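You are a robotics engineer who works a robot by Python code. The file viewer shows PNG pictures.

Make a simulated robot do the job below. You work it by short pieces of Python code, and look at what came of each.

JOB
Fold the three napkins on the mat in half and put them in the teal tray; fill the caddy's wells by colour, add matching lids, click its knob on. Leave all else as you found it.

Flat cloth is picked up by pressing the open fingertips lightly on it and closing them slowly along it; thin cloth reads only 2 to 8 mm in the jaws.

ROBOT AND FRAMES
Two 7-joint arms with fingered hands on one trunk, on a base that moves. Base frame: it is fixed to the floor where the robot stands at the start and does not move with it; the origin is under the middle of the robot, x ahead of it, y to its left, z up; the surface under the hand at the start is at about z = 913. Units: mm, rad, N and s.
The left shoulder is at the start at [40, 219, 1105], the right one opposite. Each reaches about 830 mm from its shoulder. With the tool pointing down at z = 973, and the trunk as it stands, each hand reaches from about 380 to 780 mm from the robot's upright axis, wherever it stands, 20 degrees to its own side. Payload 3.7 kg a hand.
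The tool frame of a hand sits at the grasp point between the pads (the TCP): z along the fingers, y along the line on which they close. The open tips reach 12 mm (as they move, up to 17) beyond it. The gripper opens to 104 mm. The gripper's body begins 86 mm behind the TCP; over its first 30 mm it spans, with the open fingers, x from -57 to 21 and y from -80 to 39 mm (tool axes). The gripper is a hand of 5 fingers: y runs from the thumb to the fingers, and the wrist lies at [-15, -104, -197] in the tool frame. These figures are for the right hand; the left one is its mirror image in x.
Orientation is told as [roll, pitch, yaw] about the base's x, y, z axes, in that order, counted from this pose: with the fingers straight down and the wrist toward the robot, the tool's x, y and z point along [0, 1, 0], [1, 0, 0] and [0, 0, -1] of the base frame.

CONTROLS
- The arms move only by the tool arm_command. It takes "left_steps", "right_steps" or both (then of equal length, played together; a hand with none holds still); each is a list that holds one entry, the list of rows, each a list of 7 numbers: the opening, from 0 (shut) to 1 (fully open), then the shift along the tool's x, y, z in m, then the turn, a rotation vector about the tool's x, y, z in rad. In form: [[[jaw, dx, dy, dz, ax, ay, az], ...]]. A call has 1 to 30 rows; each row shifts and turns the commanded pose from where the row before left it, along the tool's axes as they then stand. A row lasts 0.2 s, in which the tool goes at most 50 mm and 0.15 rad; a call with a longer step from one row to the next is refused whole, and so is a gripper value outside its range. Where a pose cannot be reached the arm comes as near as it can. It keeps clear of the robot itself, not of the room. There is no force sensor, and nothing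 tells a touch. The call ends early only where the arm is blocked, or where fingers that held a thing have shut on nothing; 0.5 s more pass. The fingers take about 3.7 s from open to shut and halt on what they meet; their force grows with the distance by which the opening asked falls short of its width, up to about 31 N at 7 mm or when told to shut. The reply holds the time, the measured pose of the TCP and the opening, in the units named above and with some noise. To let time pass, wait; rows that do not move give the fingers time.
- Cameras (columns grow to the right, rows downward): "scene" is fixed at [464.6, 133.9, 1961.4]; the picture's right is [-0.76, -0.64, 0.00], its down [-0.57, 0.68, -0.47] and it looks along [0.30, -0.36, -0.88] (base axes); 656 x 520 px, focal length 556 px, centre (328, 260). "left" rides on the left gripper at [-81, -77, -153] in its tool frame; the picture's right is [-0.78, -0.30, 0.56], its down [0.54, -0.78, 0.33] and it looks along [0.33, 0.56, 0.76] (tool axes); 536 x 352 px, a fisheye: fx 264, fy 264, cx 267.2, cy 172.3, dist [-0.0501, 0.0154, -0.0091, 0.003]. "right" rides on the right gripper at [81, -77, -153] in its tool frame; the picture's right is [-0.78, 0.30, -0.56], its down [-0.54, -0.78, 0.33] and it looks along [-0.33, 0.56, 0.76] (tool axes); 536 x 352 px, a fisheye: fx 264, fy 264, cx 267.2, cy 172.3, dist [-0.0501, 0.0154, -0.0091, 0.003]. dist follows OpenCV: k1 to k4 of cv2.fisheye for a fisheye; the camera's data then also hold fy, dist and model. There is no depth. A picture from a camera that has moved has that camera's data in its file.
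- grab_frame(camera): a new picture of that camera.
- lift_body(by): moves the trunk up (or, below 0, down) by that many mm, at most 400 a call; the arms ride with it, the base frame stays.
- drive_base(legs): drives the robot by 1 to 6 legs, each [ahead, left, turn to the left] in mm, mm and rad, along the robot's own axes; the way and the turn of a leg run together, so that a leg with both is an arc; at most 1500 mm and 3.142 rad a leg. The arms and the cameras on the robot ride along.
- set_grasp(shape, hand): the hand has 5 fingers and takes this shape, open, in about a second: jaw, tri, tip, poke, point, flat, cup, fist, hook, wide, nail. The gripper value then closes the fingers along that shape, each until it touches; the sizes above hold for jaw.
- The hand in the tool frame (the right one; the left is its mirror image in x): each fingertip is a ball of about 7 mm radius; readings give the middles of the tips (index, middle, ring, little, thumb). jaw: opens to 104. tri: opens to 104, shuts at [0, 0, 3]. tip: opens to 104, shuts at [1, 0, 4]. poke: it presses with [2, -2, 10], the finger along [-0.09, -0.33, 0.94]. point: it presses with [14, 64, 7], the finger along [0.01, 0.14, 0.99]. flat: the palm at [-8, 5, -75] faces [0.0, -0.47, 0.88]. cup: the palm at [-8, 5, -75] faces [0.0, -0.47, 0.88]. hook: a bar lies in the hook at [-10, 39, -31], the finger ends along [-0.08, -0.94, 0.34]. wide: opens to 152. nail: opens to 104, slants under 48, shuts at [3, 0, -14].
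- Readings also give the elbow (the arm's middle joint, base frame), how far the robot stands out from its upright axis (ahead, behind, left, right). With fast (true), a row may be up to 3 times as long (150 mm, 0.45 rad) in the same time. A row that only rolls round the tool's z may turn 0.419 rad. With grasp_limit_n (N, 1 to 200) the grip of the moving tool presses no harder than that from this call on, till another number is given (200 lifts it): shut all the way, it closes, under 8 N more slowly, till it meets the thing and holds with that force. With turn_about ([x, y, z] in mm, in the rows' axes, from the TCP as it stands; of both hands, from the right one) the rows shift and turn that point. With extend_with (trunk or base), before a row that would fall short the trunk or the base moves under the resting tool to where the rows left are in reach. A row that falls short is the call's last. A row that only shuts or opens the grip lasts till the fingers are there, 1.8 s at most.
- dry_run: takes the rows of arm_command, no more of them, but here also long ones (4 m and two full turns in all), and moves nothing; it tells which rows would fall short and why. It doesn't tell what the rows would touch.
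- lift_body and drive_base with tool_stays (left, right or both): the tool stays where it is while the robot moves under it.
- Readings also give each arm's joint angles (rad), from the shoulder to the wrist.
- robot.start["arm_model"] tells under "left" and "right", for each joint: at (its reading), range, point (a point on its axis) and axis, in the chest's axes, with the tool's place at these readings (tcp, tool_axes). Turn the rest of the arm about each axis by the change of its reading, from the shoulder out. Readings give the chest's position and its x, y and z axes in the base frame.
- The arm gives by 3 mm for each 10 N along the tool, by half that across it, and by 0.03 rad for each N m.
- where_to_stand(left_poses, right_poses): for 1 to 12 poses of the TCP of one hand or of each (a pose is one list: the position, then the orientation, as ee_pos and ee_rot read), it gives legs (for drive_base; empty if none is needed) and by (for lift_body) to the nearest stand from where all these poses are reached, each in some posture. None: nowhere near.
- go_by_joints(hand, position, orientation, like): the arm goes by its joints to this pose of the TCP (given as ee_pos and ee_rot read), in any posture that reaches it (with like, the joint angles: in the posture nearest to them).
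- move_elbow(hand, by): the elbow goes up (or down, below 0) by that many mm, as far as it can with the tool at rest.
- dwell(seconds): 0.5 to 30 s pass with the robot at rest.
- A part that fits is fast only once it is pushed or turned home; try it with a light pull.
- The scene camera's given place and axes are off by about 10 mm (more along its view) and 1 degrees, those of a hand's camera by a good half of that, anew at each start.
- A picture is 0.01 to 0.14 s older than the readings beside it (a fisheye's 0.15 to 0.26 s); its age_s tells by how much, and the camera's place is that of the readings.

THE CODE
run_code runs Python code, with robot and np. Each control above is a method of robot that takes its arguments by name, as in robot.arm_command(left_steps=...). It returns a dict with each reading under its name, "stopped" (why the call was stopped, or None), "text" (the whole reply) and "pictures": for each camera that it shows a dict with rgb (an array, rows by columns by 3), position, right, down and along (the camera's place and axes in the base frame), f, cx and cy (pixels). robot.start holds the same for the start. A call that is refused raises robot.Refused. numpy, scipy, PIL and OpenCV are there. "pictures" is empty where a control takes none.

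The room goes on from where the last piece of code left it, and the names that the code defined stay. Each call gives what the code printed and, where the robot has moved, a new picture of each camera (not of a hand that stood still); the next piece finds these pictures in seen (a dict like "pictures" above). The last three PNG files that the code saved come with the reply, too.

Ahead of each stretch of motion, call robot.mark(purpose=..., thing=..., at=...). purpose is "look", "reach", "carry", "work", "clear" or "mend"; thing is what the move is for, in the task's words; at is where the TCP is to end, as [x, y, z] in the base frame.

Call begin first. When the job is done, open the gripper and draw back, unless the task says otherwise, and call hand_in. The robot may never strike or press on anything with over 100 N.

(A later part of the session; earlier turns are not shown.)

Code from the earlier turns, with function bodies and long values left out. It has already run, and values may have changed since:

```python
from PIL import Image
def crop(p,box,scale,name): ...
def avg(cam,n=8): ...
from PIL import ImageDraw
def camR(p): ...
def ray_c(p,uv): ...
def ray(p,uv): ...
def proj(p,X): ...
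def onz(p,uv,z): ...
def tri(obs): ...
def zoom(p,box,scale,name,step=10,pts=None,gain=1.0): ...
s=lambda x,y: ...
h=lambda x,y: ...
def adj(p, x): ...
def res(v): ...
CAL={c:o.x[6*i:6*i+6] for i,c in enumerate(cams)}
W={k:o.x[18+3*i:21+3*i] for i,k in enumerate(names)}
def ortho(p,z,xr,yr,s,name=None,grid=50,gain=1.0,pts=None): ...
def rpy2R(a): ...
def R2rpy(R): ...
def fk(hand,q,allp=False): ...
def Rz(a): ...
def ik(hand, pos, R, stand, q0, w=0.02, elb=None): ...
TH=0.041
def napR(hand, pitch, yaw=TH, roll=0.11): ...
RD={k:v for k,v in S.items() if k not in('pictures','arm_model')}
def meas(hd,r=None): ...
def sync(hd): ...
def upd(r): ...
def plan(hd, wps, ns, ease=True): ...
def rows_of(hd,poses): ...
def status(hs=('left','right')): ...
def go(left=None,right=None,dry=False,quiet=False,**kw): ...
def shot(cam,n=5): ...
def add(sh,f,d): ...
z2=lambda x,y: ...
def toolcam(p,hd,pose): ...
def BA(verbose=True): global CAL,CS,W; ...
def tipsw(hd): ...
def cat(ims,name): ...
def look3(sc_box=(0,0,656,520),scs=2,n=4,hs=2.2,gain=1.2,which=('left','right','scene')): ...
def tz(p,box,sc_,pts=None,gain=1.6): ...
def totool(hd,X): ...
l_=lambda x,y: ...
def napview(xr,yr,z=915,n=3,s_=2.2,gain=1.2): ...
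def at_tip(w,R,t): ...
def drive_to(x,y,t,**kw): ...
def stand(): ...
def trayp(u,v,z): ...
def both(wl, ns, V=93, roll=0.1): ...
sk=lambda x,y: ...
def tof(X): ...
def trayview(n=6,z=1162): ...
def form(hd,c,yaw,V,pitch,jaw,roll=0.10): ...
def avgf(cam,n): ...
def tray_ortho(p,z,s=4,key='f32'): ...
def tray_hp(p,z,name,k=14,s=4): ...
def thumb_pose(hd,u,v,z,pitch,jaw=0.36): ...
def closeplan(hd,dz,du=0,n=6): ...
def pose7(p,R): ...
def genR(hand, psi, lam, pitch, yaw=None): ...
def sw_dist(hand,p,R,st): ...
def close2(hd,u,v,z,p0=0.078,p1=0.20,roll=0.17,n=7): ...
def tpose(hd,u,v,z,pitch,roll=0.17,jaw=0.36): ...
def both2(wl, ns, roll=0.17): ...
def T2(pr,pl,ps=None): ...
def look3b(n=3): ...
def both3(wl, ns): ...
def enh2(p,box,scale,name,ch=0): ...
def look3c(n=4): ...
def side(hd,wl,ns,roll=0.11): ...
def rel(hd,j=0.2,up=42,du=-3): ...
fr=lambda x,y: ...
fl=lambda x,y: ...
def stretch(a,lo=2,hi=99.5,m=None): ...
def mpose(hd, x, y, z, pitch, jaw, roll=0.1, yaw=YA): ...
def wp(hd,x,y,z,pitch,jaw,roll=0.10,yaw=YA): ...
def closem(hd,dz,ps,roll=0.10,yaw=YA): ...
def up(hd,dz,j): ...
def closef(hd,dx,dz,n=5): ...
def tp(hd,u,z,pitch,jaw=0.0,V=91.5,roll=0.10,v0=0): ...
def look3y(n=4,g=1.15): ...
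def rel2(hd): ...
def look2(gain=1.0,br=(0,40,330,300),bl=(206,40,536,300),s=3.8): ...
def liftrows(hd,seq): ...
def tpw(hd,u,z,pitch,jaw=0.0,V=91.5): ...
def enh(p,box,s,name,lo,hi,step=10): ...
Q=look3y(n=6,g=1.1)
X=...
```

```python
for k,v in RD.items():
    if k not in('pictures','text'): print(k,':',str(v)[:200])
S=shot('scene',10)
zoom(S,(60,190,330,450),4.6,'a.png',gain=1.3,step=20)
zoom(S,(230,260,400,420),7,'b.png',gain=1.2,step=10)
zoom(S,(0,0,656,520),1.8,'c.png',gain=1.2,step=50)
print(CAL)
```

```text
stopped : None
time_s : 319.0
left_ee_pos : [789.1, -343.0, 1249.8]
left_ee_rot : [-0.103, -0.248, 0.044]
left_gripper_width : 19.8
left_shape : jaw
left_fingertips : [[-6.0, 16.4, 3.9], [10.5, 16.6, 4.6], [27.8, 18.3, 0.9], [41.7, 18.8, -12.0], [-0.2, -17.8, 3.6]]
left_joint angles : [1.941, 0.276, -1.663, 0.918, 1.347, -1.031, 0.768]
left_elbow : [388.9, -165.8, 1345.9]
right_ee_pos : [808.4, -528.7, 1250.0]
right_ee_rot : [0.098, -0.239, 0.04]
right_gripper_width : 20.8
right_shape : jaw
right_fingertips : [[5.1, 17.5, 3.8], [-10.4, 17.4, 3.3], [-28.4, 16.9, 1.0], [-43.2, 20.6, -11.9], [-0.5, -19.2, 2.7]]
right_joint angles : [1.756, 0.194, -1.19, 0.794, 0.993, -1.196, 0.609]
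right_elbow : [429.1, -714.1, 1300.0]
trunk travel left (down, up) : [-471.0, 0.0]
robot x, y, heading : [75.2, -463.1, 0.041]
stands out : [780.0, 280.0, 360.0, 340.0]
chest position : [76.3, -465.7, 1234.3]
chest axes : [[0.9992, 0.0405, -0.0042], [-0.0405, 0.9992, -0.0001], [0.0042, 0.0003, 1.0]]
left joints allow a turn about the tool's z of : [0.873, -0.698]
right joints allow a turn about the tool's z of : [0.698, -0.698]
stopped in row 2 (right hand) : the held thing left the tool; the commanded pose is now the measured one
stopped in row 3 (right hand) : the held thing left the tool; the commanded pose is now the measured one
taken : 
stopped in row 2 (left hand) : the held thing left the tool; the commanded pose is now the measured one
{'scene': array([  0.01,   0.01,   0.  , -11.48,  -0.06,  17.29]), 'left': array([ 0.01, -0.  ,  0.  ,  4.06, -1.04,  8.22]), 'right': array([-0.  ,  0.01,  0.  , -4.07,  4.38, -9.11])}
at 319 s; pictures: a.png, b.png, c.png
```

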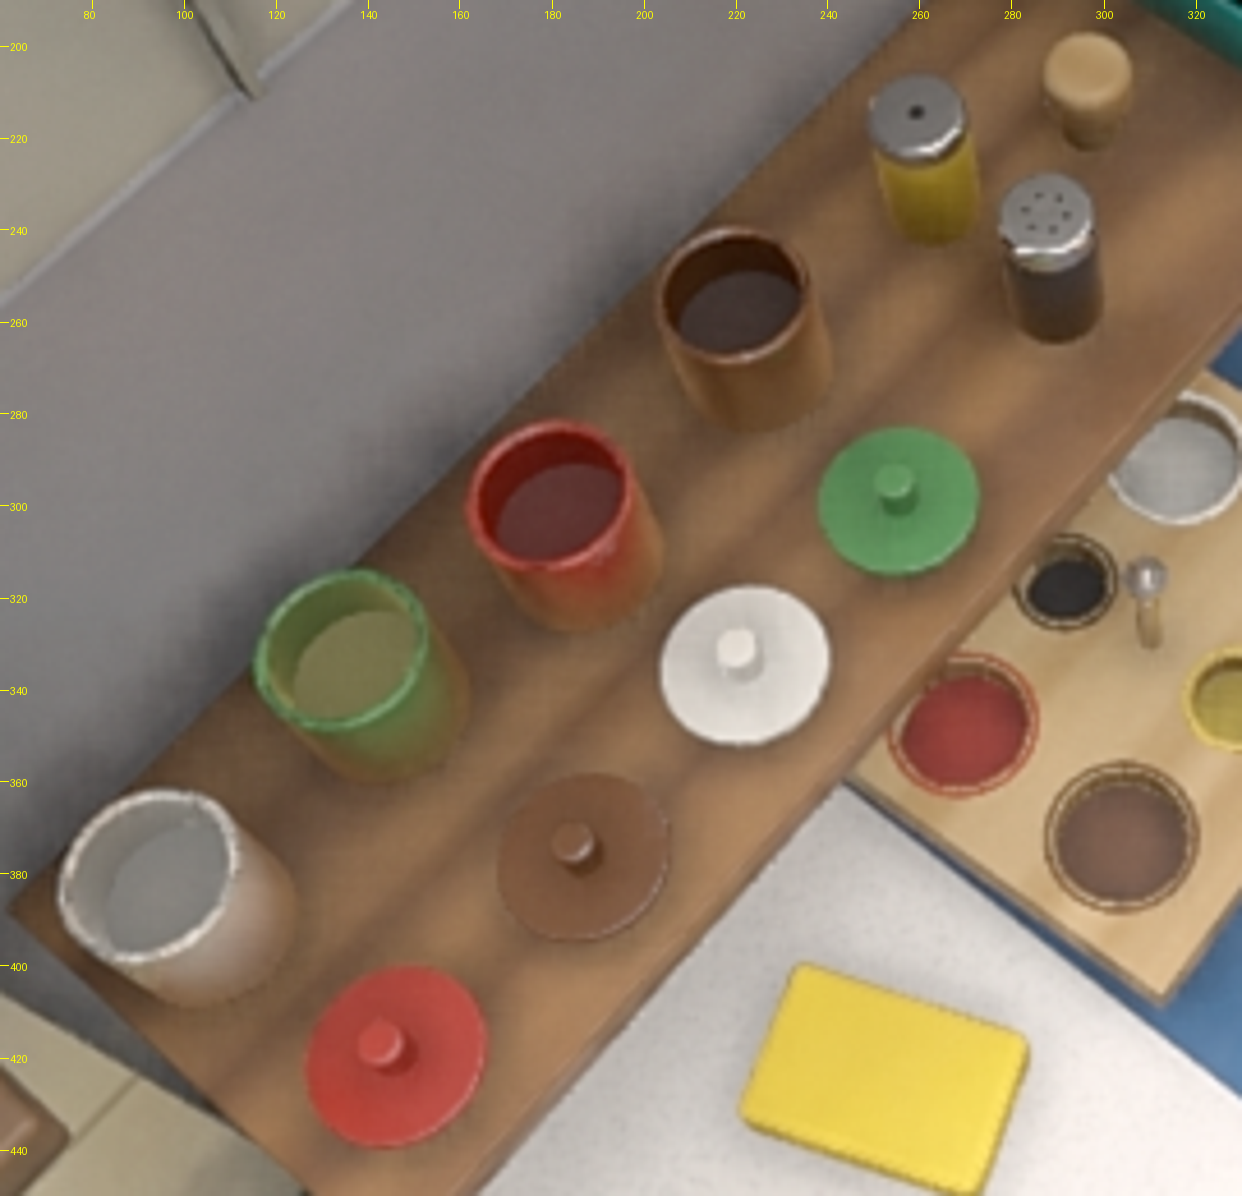

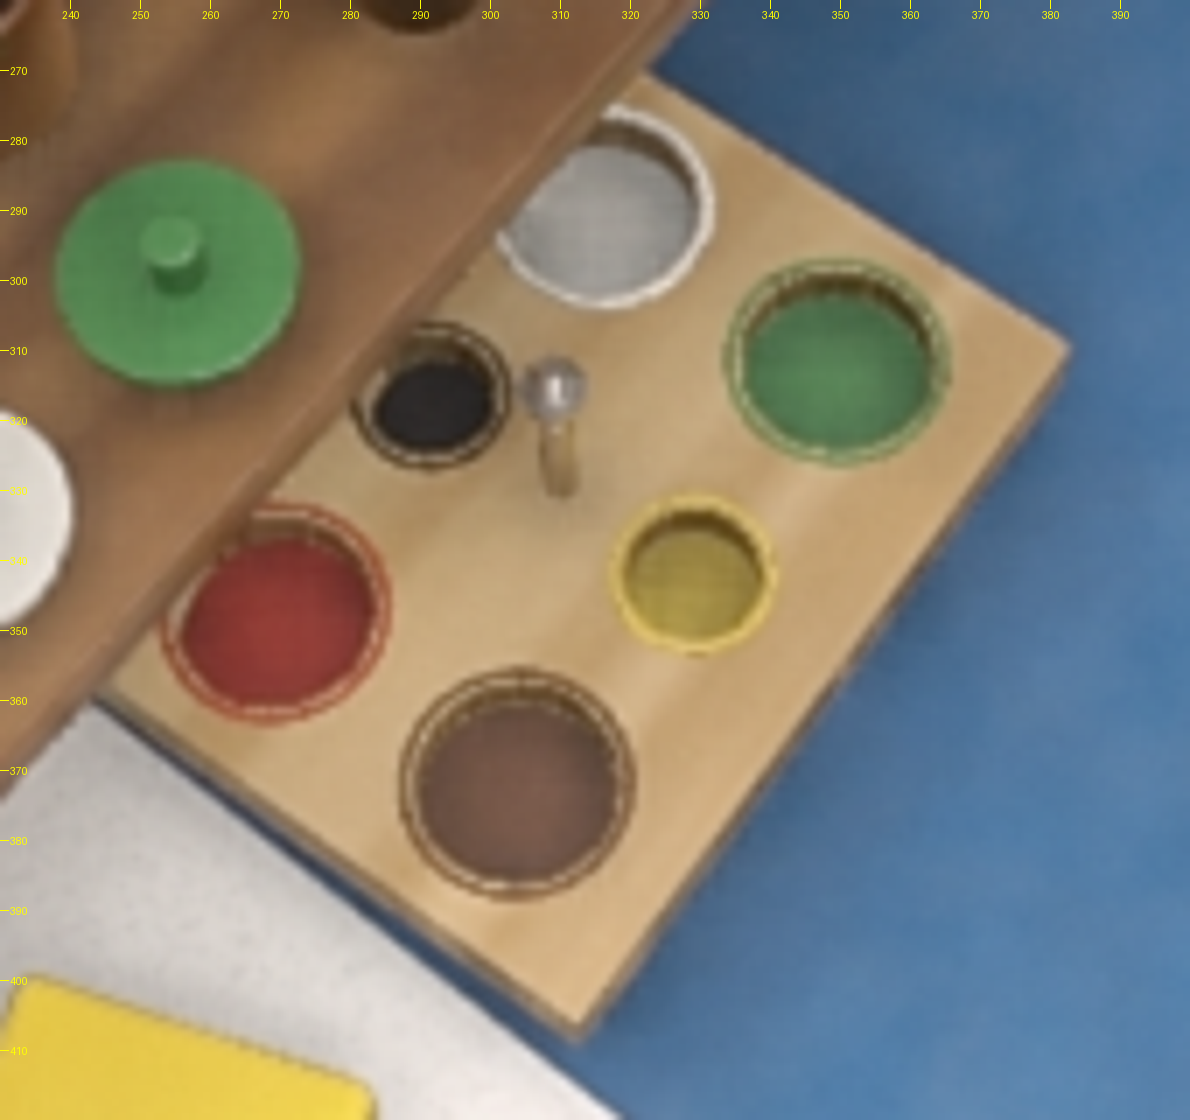

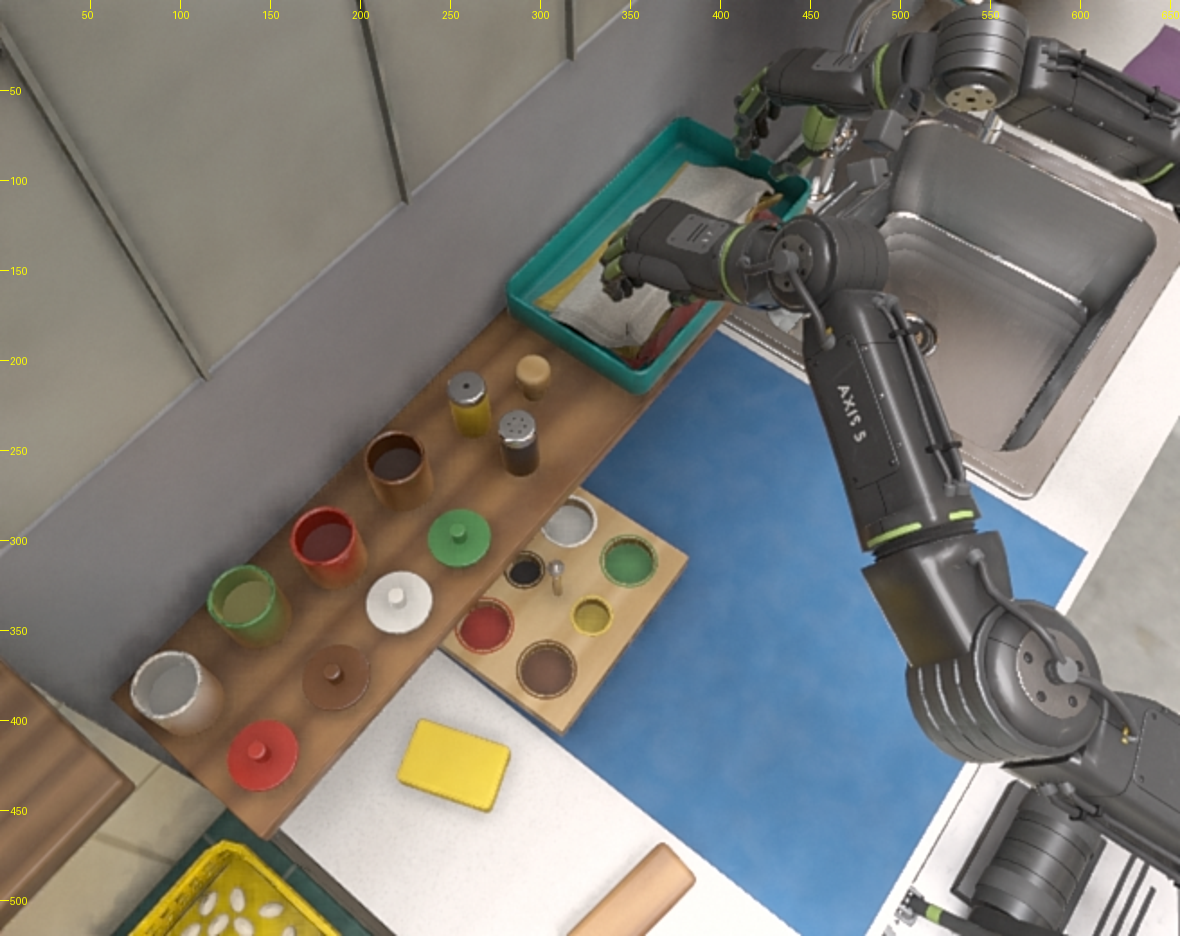

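```python
ortho(S,1212,(770,910),(-260,210),2.9,'a.png',grid=10,gain=1.3,pts=[W[k] for k in W if k[:3] in('cup','sh_')])
ortho(S,1168,(735,830),(-110,200),4.4,'b.png',grid=10,gain=1.3,pts=[W[k] for k in W if k[:3] in('lid',)])
ortho(S,941.5,(640,850),(-290,-20),4.8,'c.png',grid=10,gain=1.2,pts=[W[k] for k in W if k[:2]=='w_'])
```

```text
at 319 s; pictures: a.png, b.png, c.png
```

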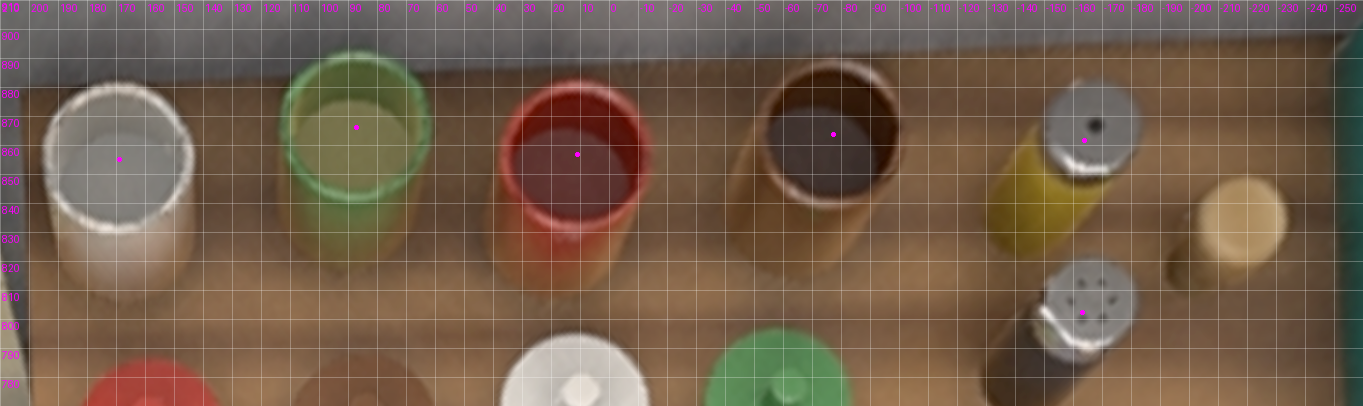

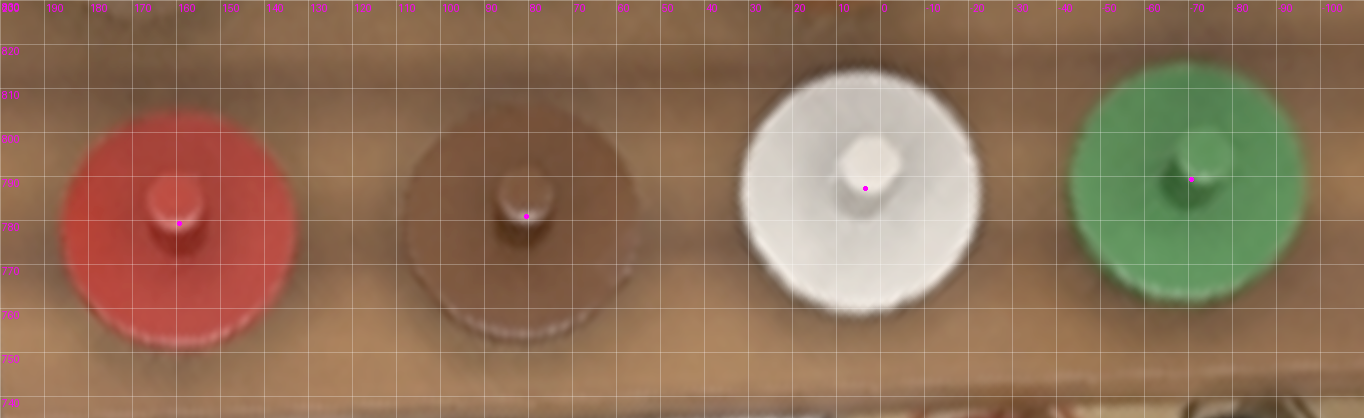

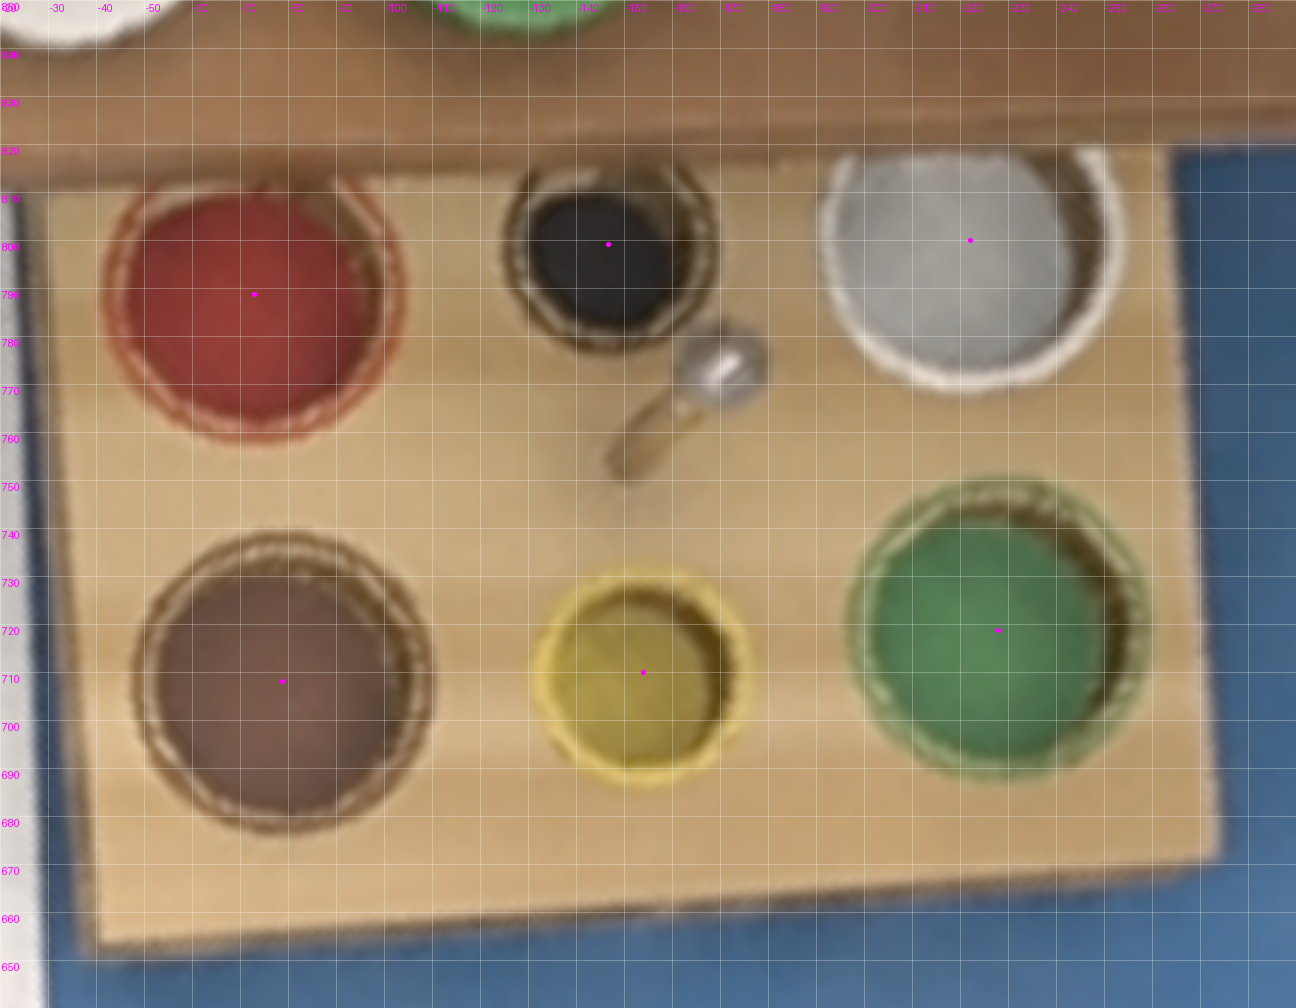

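```python
def hand_model(hd,w,wf=None):
    # spheres (x,y,z,r) in the tool frame; w: opening of thumb/index/middle; wf: of ring/little
    wf=w if wf is None else wf; sg=1 if hd=='right' else -1; out=[]; names=[]
    def cap(a,b,ra,rb,nm,n=None):
        a=np.array(a,float);b=np.array(b,float); n=n or int(np.linalg.norm(a-b)/7)+2
        for t in np.linspace(0,1,n): out.append(np.r_[a+(b-a)*t,ra+(rb-ra)*t]); names.append(nm)
    for nm,x,zt,ww,kz in(('index',6,3.5,w,-82),('middle',-11,4,w,-82),('ring',-28,0,wf,-84),('little',-43,-15,wf,-90)):
        h=ww/2+7; tip=(x,h,zt); dip=(x+(1 if x>0 else 0),h+7+ (52-ww/2)*0.14,zt-21); pip=(x+(3 if x>0 else -1),26+ww*0.33,zt-50+ww*0.02); kn=(x*1.05+2,16,kz-8)
        cap(tip,dip,7.5,9,nm); cap(dip,pip,9,10,nm); cap(pip,kn,10,12,nm)
    h=w/2+7
    cap((0,-h,3),(0,-h*0.9-10,-12),7.5,11,'thumb'); cap((0,-h*0.9-10,-12),(0,-30-h*0.5,-42),11,12,'thumb'); cap((0,-30-h*0.45,-52),(0,-48,-88),17,20,'thumbbase')
    for x in(-40,-17,4): cap((x,14,-92),(-15+(x+17)*0.5,-55,-140),18,25,'palm')
    cap((-15,-66,-147),(-15,-104,-197),34,48,'wrist')
    cap((84,-82,-160),(84,-82,-160),24,24,'cam',1); cap((70,-90,-168),(10,-85,-170),10,10,'cam')
    A=np.array(out); A[:,0]*=sg; return A,np.array(names)
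def overlay(p,hd,box,s,name,gain=1.3,pose=None,w=None,wf=None):
    zoom(p,box,s,name,step=20,gain=gain); im=Image.open(name); d=ImageDraw.Draw(im,'RGBA')
    P,R=meas(hd) if pose is None else pose; A,_=hand_model(hd,RD[hd+'_gripper_width'] if w is None else w,wf)
    for a in A:
        X=P+R@a[:3]; uv=proj(p,X); r=p['f']*a[3]/np.linalg.norm(X-p['position'])*s; u=(uv[0]-box[0])*s; v=(uv[1]-box[1])*s
        d.ellipse([u-r,v-r,u+r,v+r],outline=(255,0,255,110))
    im.save(name)
overlay(S,'left',(310,80,510,230),6,'a.png'); overlay(S,'right',(390,0,590,140),6,'b.png'); overlay(Q['right'],'left',(0,0,160,160),6,'c.png',gain=1.6)
```

```text
at 319 s; pictures: a.png, b.png, c.png
```

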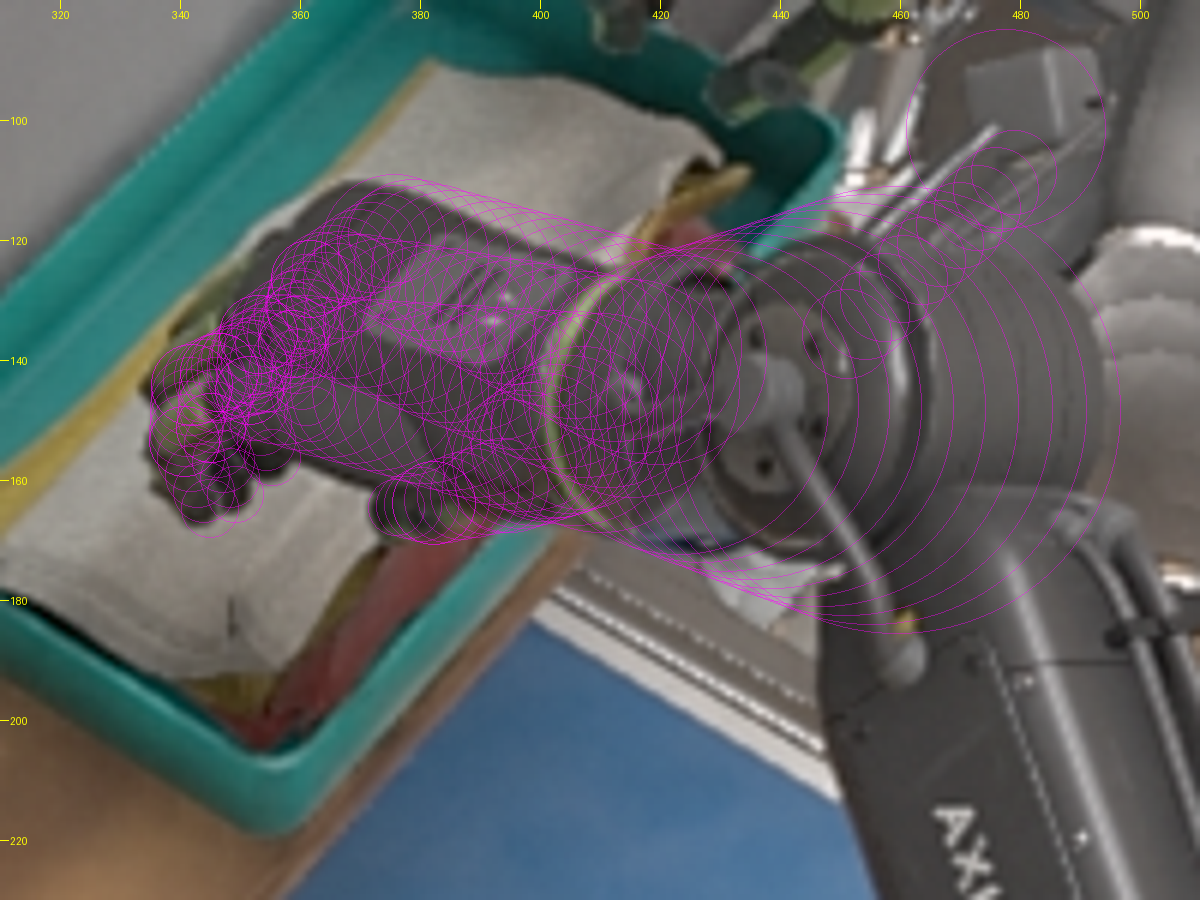

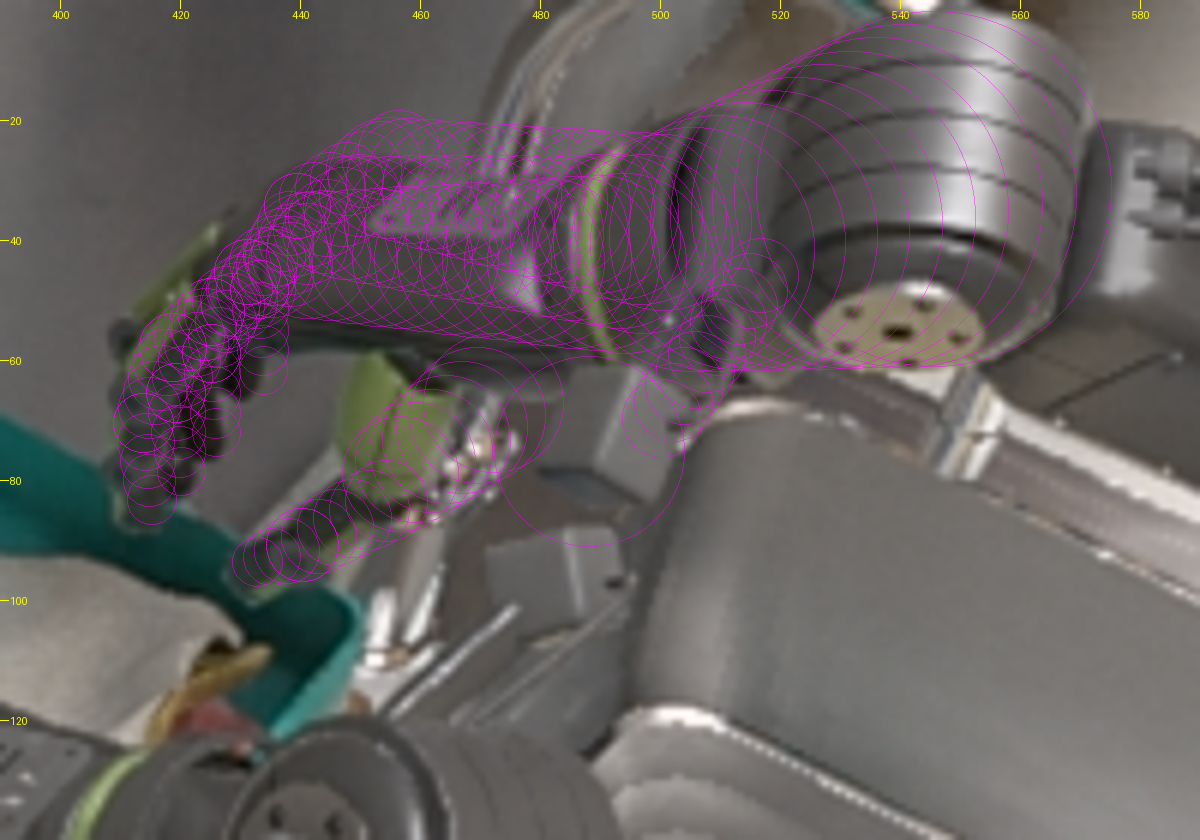

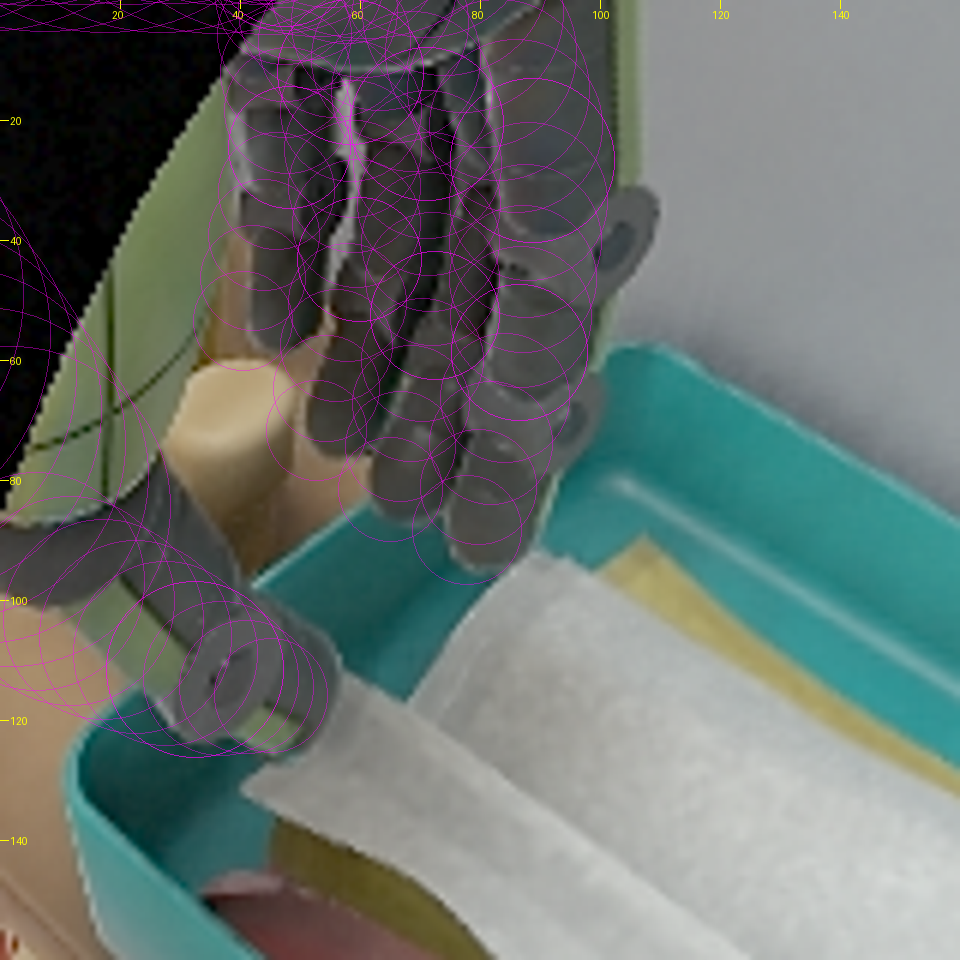

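```python
from functools import lru_cache
@lru_cache(None)
def hand_model(hd,w,wf=None):
    wf=w if wf is None else wf; sg=1 if hd=='right' else -1; out=[]; names=[]
    def cap(a,b,ra,rb,nm,n=None):
        a=np.array(a,float);b=np.array(b,float); n=n or int(np.linalg.norm(a-b)/7)+2
        for t in np.linspace(0,1,n): out.append(np.r_[a+(b-a)*t,ra+(rb-ra)*t]); names.append(nm)
    for nm,x,zt,ww,kz in(('index',6,3.5,w,-80),('middle',-11,4,w,-80),('ring',-28,0,wf,-82),('little',-43,-15,wf,-88)):
        h=ww/2+7; tip=(x,h,zt); dip=(x+(1 if x>0 else 0),h+3+(52-ww/2)*0.22,zt-20); pip=(x+(3 if x>0 else -1),32+ww*0.27,zt-48+ww*0.04); kn=(x*1.05+3,24,kz)
        cap(tip,dip,7.5,9,nm); cap(dip,pip,9,10,nm); cap(pip,kn,10,12,nm)
    h=w/2+7
    cap((0,-h,3),(0,-h*0.85-11,-11),7.5,10,'thumb'); cap((0,-h*0.85-11,-11),(0,-28-h*0.45,-40),10,11,'thumb'); cap((0,-26-h*0.42,-52),(0,-30,-82),16,17,'thumbbase'); cap((0,-30,-82),(-5,-55,-115),17,20,'thumbbase')
    for x in(-40,-17,4): cap((x,20,-84),(-15+(x+17)*0.5,-55,-138),17,24,'palm')
    cap((-15,-66,-147),(-15,-104,-197),34,46,'wrist')
    cap((82,-82,-160),(82,-82,-160),23,23,'cam',1); cap((70,-90,-168),(10,-85,-170),10,10,'cam')
    A=np.array(out); A[:,0]*=sg; return A,np.array(names)
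# world: upright cylinders (x,y,r,z0,z1) and boxes in the counter's frame
OBJ={}
for c in('wht','grn','red','brn'):
    OBJ['cup_'+c]=[(*W['cup_'+c][:2],25.7,1157,1212)]
    OBJ['lid_'+c]=[(*W['lid_'+c][:2],27,1157,1169),(*W['lid_'+c][:2],6.3,1169,1182.5)]
for c in('yel','blk'): OBJ['sh_'+c]=[(*W['sh_'+c][:2],16.8,1157,1220)]
OBJ['knob']=[(*W['knob'][:2],14.5,1157,1194)]; OBJ['post']=[(754,-150,9.5,941,1016)]
def cfr(X): return np.stack([X[...,0]*np.cos(TH)+X[...,1]*np.sin(TH),-X[...,0]*np.sin(TH)+X[...,1]*np.cos(TH),X[...,2]],-1)
BOX={'shelf':(743.5,917,-617,167,1140,1157),'wall':(916,1200,-2000,175,0,1383),'caddy':(652,831,-301,-68,900,942),'counter':(290,917,-2000,170,0,914.5),'tray':(746,917,-616,-312,1157,1195)}
def clear(hd,p,R,w,wf=None,skip=(),obj=None,extra=None,top=3):
    A,nm=hand_model(hd,w,wf); X=p+A[:,:3]@R.T; r=A[:,3]; res=[]
    if extra is not None:
        X=np.r_[X,extra[:,:3]]; r=np.r_[r,extra[:,3]]; nm=np.r_[nm,['held']*len(extra)]
    for k,cs in (OBJ if obj is None else obj).items():
        if k in skip: continue
        d=np.min([np.hypot(np.maximum(np.hypot(X[:,0]-c[0],X[:,1]-c[1])-c[2],0),np.maximum(np.maximum(c[3]-X[:,2],X[:,2]-c[4]),0))-r for c in cs],0)
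        i=d.argmin(); res.append((round(float(d[i]),1),k,str(nm[i])))
    C=cfr(X)
    for k,b in BOX.items():
        if k in skip: continue
        lo=np.array(b[0::2]);hi=np.array(b[1::2]); d=np.linalg.norm(np.maximum(np.maximum(lo-C,C-hi),0),axis=1)-r
        i=d.argmin(); res.append((round(float(d[i]),1),k,str(nm[i])))
    return sorted(res)[:top]
print(cfr(np.array([W['shelf_NLt'],W['shelf_NRt'],W['cad_NLb'],W['cad_FRt'],W['cad_NRt'],W['cnt_FL'],trayp(-85,155,0),trayp(85,-155,0)])).round(0))
ST=(63.0,-160.0,0.041,1234.0)
def shoulder(hd,st): return np.array([st[0],st[1],st[3]])+Rz(st[2])@np.array([38.6,219*(1 if hd=='left' else -1),0.5])
import itertools
def tipz(R,hd,w):
    sg=1 if hd=='right' else -1; h=w/2+7
    return [(R@np.array(t))[2] for t in((6*sg,h,3.5),(-11*sg,h,4),(0,-h,3))]
for lam,pit in itertools.product((0,.3,.5,.7,.9,1.1),(0,.15,.3,.42)):
    R=genR('left',0,lam,pit); wv=R@np.array([15,-104,-197]); tz=tipz(R,'left',51)
    print(lam,pit,'mag',round(np.hypot(*wv[:2])),'h',round(wv[2]),'need',round(np.hypot(777-np.hypot(*wv[:2]),1212-5-max(tz)+wv[2]-1234)),'tips z',np.round(tz,0))
```

```text
[[ 744.  167. 1154.]
 [ 745. -616. 1158.]
 [ 654.  -69.  917.]
 [ 831. -294.  942.]
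 [ 659. -301.  943.]
 [ 919.  169.  904.]
 [ 746. -309.    0.]
 [ 917. -619.    0.]]
0 0 mag 105 h 197 need 694 tips z [-4. -4. -3.]
0 0.15 mag 133 h 179 need 661 tips z [ 1.  1. -8.]
0 0.3 mag 158 h 157 need 631 tips z [  6.   6. -12.]
0 0.42 mag 176 h 137 need 609 tips z [ 10.  10. -16.]
0.3 0 mag 113 h 193 need 685 tips z [-5. -1. -3.]
0.3 0.15 mag 139 h 175 need 654 tips z [-0.  4. -8.]
0.3 0.3 mag 162 h 153 need 626 tips z [  5.   9. -12.]
0.3 0.42 mag 179 h 133 need 605 tips z [  9.  13. -16.]
0.5 0 mag 132 h 180 need 663 tips z [-6.  2. -3.]
0.5 0.15 mag 153 h 163 need 637 tips z [-1.  7. -7.]
0.5 0.3 mag 173 h 141 need 613 tips z [  4.  11. -12.]
0.5 0.42 mag 187 h 122 need 595 tips z [  8.  15. -16.]
0.7 0 mag 155 h 160 need 635 tips z [-7.  4. -2.]
0.7 0.15 mag 171 h 143 need 615 tips z [-2.  9. -7.]
0.7 0.3 mag 187 h 122 need 596 tips z [  3.  13. -12.]
0.7 0.42 mag 198 h 104 need 583 tips z [  7.  17. -15.]
0.9 0 mag 178 h 134 need 607 tips z [-7.  6. -2.]
0.9 0.15 mag 190 h 117 need 592 tips z [-2. 11. -7.]
0.9 0.3 mag 201 h 97 need 579 tips z [  3.  15. -11.]
0.9 0.42 mag 208 h 80 need 570 tips z [  7.  19. -15.]
1.1 0 mag 198 h 103 need 583 tips z [-7.  8. -1.]
1.1 0.15 mag 206 h 86 need 573 tips z [-2. 13. -6.]
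1.1 0.3 mag 213 h 67 need 565 tips z [  3.  17. -11.]
1.1 0.42 mag 217 h 51 need 560 tips z [  7.  21. -14.]
at 319 s; pictures: none, as the robot has not moved
```

```python
def gpose(hd,c,ztop,psi,lam,pit,w,below=6):
    # TCP for a grasp of an upright cylinder: upper fingertip 'below' mm under ztop; axis through tool x=-2.5
    R=genR(hd,psi,lam,pit,TH); sg=1 if hd=='right' else -1
    z=ztop-below-max(tipz(R,hd,w)[:2]); off=R@np.array([-1.25*sg,0,3.5])
    return np.array([c[0]-off[0],c[1]-off[1],z]),R
def search(hd,c,ztop,d,skip,obj,lams,pits,psis,st=ST,opn=12,maxd=600,n=6,below=6):
    out=[]
    for lam in lams:
        for pit in pits:
            best=None
            for psi in psis:
                p,R=gpose(hd,c,ztop,psi,lam,pit,d,below); s=sw_dist(hd,p,R,st)
                if s>maxd: continue
                cl=min(clear(hd,p,R,d+opn,None,skip,obj,top=1)+clear(hd,p,R,d,None,skip,obj,top=1))
                if best is None or cl[0]>best[0][0]: best=(cl,round(psi,2),round(s))
            out.append((lam,pit,best))
    return out
psis=np.arange(-0.4,1.8,0.1)
lams=(0,.3,.5,.7,.9,1.0);pits=(0,.15,.3)
print('black shaker'); 
for hd in('right','left'):
    a=search(hd,W['sh_blk'],1220,33,('sh_blk',),OBJ,lams,pits,psis,below=14); b=search(hd,W['w_blk'],985,33,(),OBJ,lams,pits,psis,below=14); c=search(hd,W['w_blk'],1012,33,(),OBJ,lams,pits,psis,below=14)
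    for x,y,z in zip(a,b,c): print(hd,x,'|',y[2],'|',z[2])
```

```text
black shaker
right (0, 0, None) | None | None
right (0, 0.15, None) | ((-14.3, 'post', 'thumbbase'), np.float64(0.3), 600) | ((-6.6, 'shelf', 'wrist'), np.float64(0.4), 599)
right (0, 0.3, ((4.7, 'sh_yel', 'index'), np.float64(-0.1), 586)) | ((0.9, 'post', 'thumbbase'), np.float64(0.6), 593) | ((3.3, 'post', 'thumb'), np.float64(0.6), 589)
right (0.3, 0, None) | None | None
right (0.3, 0.15, None) | ((-5.0, 'post', 'thumbbase'), np.float64(0.9), 600) | ((-2.1, 'post', 'thumb'), np.float64(0.7), 590)
right (0.3, 0.3, ((5.2, 'sh_yel', 'middle'), np.float64(0.3), 579)) | ((3.6, 'caddy', 'thumb'), np.float64(1.0), 593) | ((9.1, 'post', 'thumbbase'), np.float64(1.0), 588)
right (0.5, 0, None) | ((-8.6, 'post', 'thumbbase'), np.float64(1.1), 600) | ((-3.8, 'shelf', 'palm'), np.float64(0.8), 597)
right (0.5, 0.15, ((10.6, 'sh_yel', 'ring'), np.float64(1.2), 596)) | ((3.7, 'post', 'thumbbase'), np.float64(1.3), 599) | ((6.5, 'shelf', 'palm'), np.float64(1.2), 588)
right (0.5, 0.3, ((12.4, 'sh_yel', 'ring'), np.float64(1.3), 590)) | ((1.6, 'caddy', 'thumb'), np.float64(1.1), 578) | ((13.6, 'post', 'thumbbase'), np.float64(1.3), 590)
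right (0.7, 0, ((22.8, 'sh_yel', 'ring'), np.float64(1.5), 595)) | ((3.1, 'post', 'palm'), np.float64(1.6), 599) | ((11.1, 'shelf', 'palm'), np.float64(1.5), 587)
right (0.7, 0.15, ((24.0, 'sh_yel', 'ring'), np.float64(1.6), 597)) | ((1.7, 'post', 'palm'), np.float64(1.4), 581) | ((14.6, 'post', 'index'), np.float64(1.6), 595)
right (0.7, 0.3, ((19.8, 'shelf', 'thumb'), np.float64(1.5), 579)) | ((-0.2, 'caddy', 'thumb'), np.float64(1.2), 565) | ((13.3, 'post', 'index'), np.float64(1.5), 586)
right (0.9, 0, ((28.5, 'shelf', 'index'), np.float64(1.6), 568)) | ((4.4, 'post', 'thumbbase'), np.float64(1.5), 569) | ((11.6, 'post', 'thumbbase'), np.float64(1.6), 570)
right (0.9, 0.15, ((25.7, 'shelf', 'thumb'), np.float64(1.6), 564)) | ((1.8, 'post', 'palm'), np.float64(1.4), 563) | ((11.0, 'post', 'index'), np.float64(1.6), 572)
right (0.9, 0.3, ((18.2, 'shelf', 'thumb'), np.float64(1.2), 525)) | ((-1.8, 'caddy', 'thumb'), np.float64(1.2), 553) | ((10.1, 'post', 'index'), np.float64(1.5), 565)
right (1.0, 0, ((27.5, 'shelf', 'index'), np.float64(1.5), 546)) | ((5.4, 'post', 'palm'), np.float64(1.5), 561) | ((11.5, 'post', 'index'), np.float64(1.7), 570)
right (1.0, 0.15, ((25.0, 'shelf', 'thumb'), np.float64(1.4), 532)) | ((2.5, 'post', 'palm'), np.float64(1.4), 557) | ((11.6, 'post', 'index'), np.float64(1.6), 564)
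right (1.0, 0.3, ((17.5, 'shelf', 'thumb'), np.float64(1.1), 515)) | ((-2.5, 'caddy', 'thumb'), np.float64(1.2), 551) | ((10.9, 'post', 'palm'), np.float64(1.5), 558)
left (0, 0, None) | None | None
left (0, 0.15, None) | None | None
left (0, 0.3, ((3.4, 'sh_yel', 'middle'), np.float64(0.2), 598)) | ((3.5, 'post', 'thumbbase'), np.float64(0.6), 600) | ((5.6, 'post', 'thumb'), np.float64(0.6), 596)
left (0.3, 0, None) | None | None
left (0.3, 0.15, None) | None | ((-0.9, 'shelf', 'palm'), np.float64(0.7), 600)
left (0.3, 0.3, ((5.1, 'sh_yel', 'middle'), np.float64(0.4), 598)) | ((3.6, 'caddy', 'thumb'), np.float64(1.0), 599) | ((11.4, 'post', 'thumbbase'), np.float64(1.0), 595)
left (0.5, 0, None) | None | None
left (0.5, 0.15, None) | ((1.9, 'post', 'thumbbase'), np.float64(1.2), 599) | ((7.9, 'post', 'thumbbase'), np.float64(1.1), 591)
left (0.5, 0.3, ((8.2, 'sh_yel', 'ring'), np.float64(1.2), 592)) | ((1.6, 'caddy', 'thumb'), np.float64(1.1), 585) | ((16.1, 'post', 'thumbbase'), np.float64(1.3), 595)
left (0.7, 0, ((11.8, 'sh_yel', 'ring'), np.float64(1.2), 600)) | ((4.0, 'post', 'palm'), np.float64(1.5), 598) | ((11.6, 'post', 'thumbbase'), np.float64(1.4), 589)
left (0.7, 0.15, ((18.6, 'sh_yel', 'ring'), np.float64(1.5), 598)) | ((2.7, 'post', 'palm'), np.float64(1.3), 582) | ((16.1, 'post', 'index'), np.float64(1.5), 591)
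left (0.7, 0.3, ((17.6, 'sh_yel', 'ring'), np.float64(1.5), 588)) | ((-0.2, 'caddy', 'thumb'), np.float64(1.1), 569) | ((14.5, 'post', 'index'), np.float64(1.4), 580)
left (0.9, 0, ((28.5, 'shelf', 'index'), np.float64(1.7), 589)) | ((4.3, 'post', 'palm'), np.float64(1.5), 576) | ((12.8, 'post', 'index'), np.float64(1.6), 577)
left (0.9, 0.15, ((25.7, 'shelf', 'thumb'), np.float64(1.7), 585)) | ((2.7, 'post', 'palm'), np.float64(1.3), 566) | ((12.5, 'post', 'index'), np.float64(1.5), 569)
left (0.9, 0.3, ((18.2, 'shelf', 'thumb'), np.float64(1.3), 546)) | ((-1.8, 'caddy', 'thumb'), np.float64(1.1), 562) | ((11.8, 'post', 'index'), np.float64(1.4), 563)
left (1.0, 0, ((27.5, 'shelf', 'index'), np.float64(1.6), 567)) | ((3.8, 'post', 'palm'), np.float64(1.5), 569) | ((13.0, 'post', 'index'), np.float64(1.6), 568)
left (1.0, 0.15, ((25.0, 'shelf', 'thumb'), np.float64(1.6), 560)) | ((3.7, 'post', 'palm'), np.float64(1.3), 562) | ((12.3, 'post', 'thumbbase'), np.float64(1.5), 562)
left (1.0, 0.3, ((17.5, 'shelf', 'thumb'), np.float64(1.2), 535)) | ((-2.5, 'caddy', 'thumb'), np.float64(1.1), 562) | ((11.1, 'post', 'thumbbase'), np.float64(1.4), 557)
at 319 s; pictures: none, as the robot has not moved
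```

```python
def overlay(p,hd,box,s,name,gain=1.3,pose=None,w=None,wf=None,only=None):
    zoom(p,box,s,name,step=20,gain=gain); im=Image.open(name); d=ImageDraw.Draw(im,'RGBA')
    P,R=meas(hd) if pose is None else pose; A,nm=hand_model(hd,RD[hd+'_gripper_width'] if w is None else w,wf)
    col={'thumb':(255,0,255,150),'thumbbase':(255,255,0,150),'palm':(0,255,255,110),'index':(255,0,0,150)}
    for a,n in zip(A,nm):
        if only and n not in only: continue
        X=P+R@a[:3]; D=X-p['position']; L=np.linalg.norm(D)
        if L<a[3]+5: continue
        D/=L; e1=np.cross(D,[0.3,0.5,0.8]); e1/=np.linalg.norm(e1); e2=np.cross(D,e1); t=np.linspace(0,2*np.pi,30)[:,None]
        uv=(proj(p,X+a[3]*(np.cos(t)*e1+np.sin(t)*e2))-box[:2])*s
        d.line([tuple(u) for u in uv],fill=col.get(n,(255,255,255,90)))
    im.save(name)
on=('thumb','thumbbase','palm','index')
overlay(S,'right',(395,10,525,120),9,'a.png',gain=1.8,only=on); overlay(Q['right'],'right',(230,90,480,330),4.6,'b.png',gain=1.8,only=on); overlay(Q['left'],'right',(400,0,536,130),8,'c.png',gain=1.8,only=on)
```

```text
at 319 s; pictures: a.png, b.png, c.png
```

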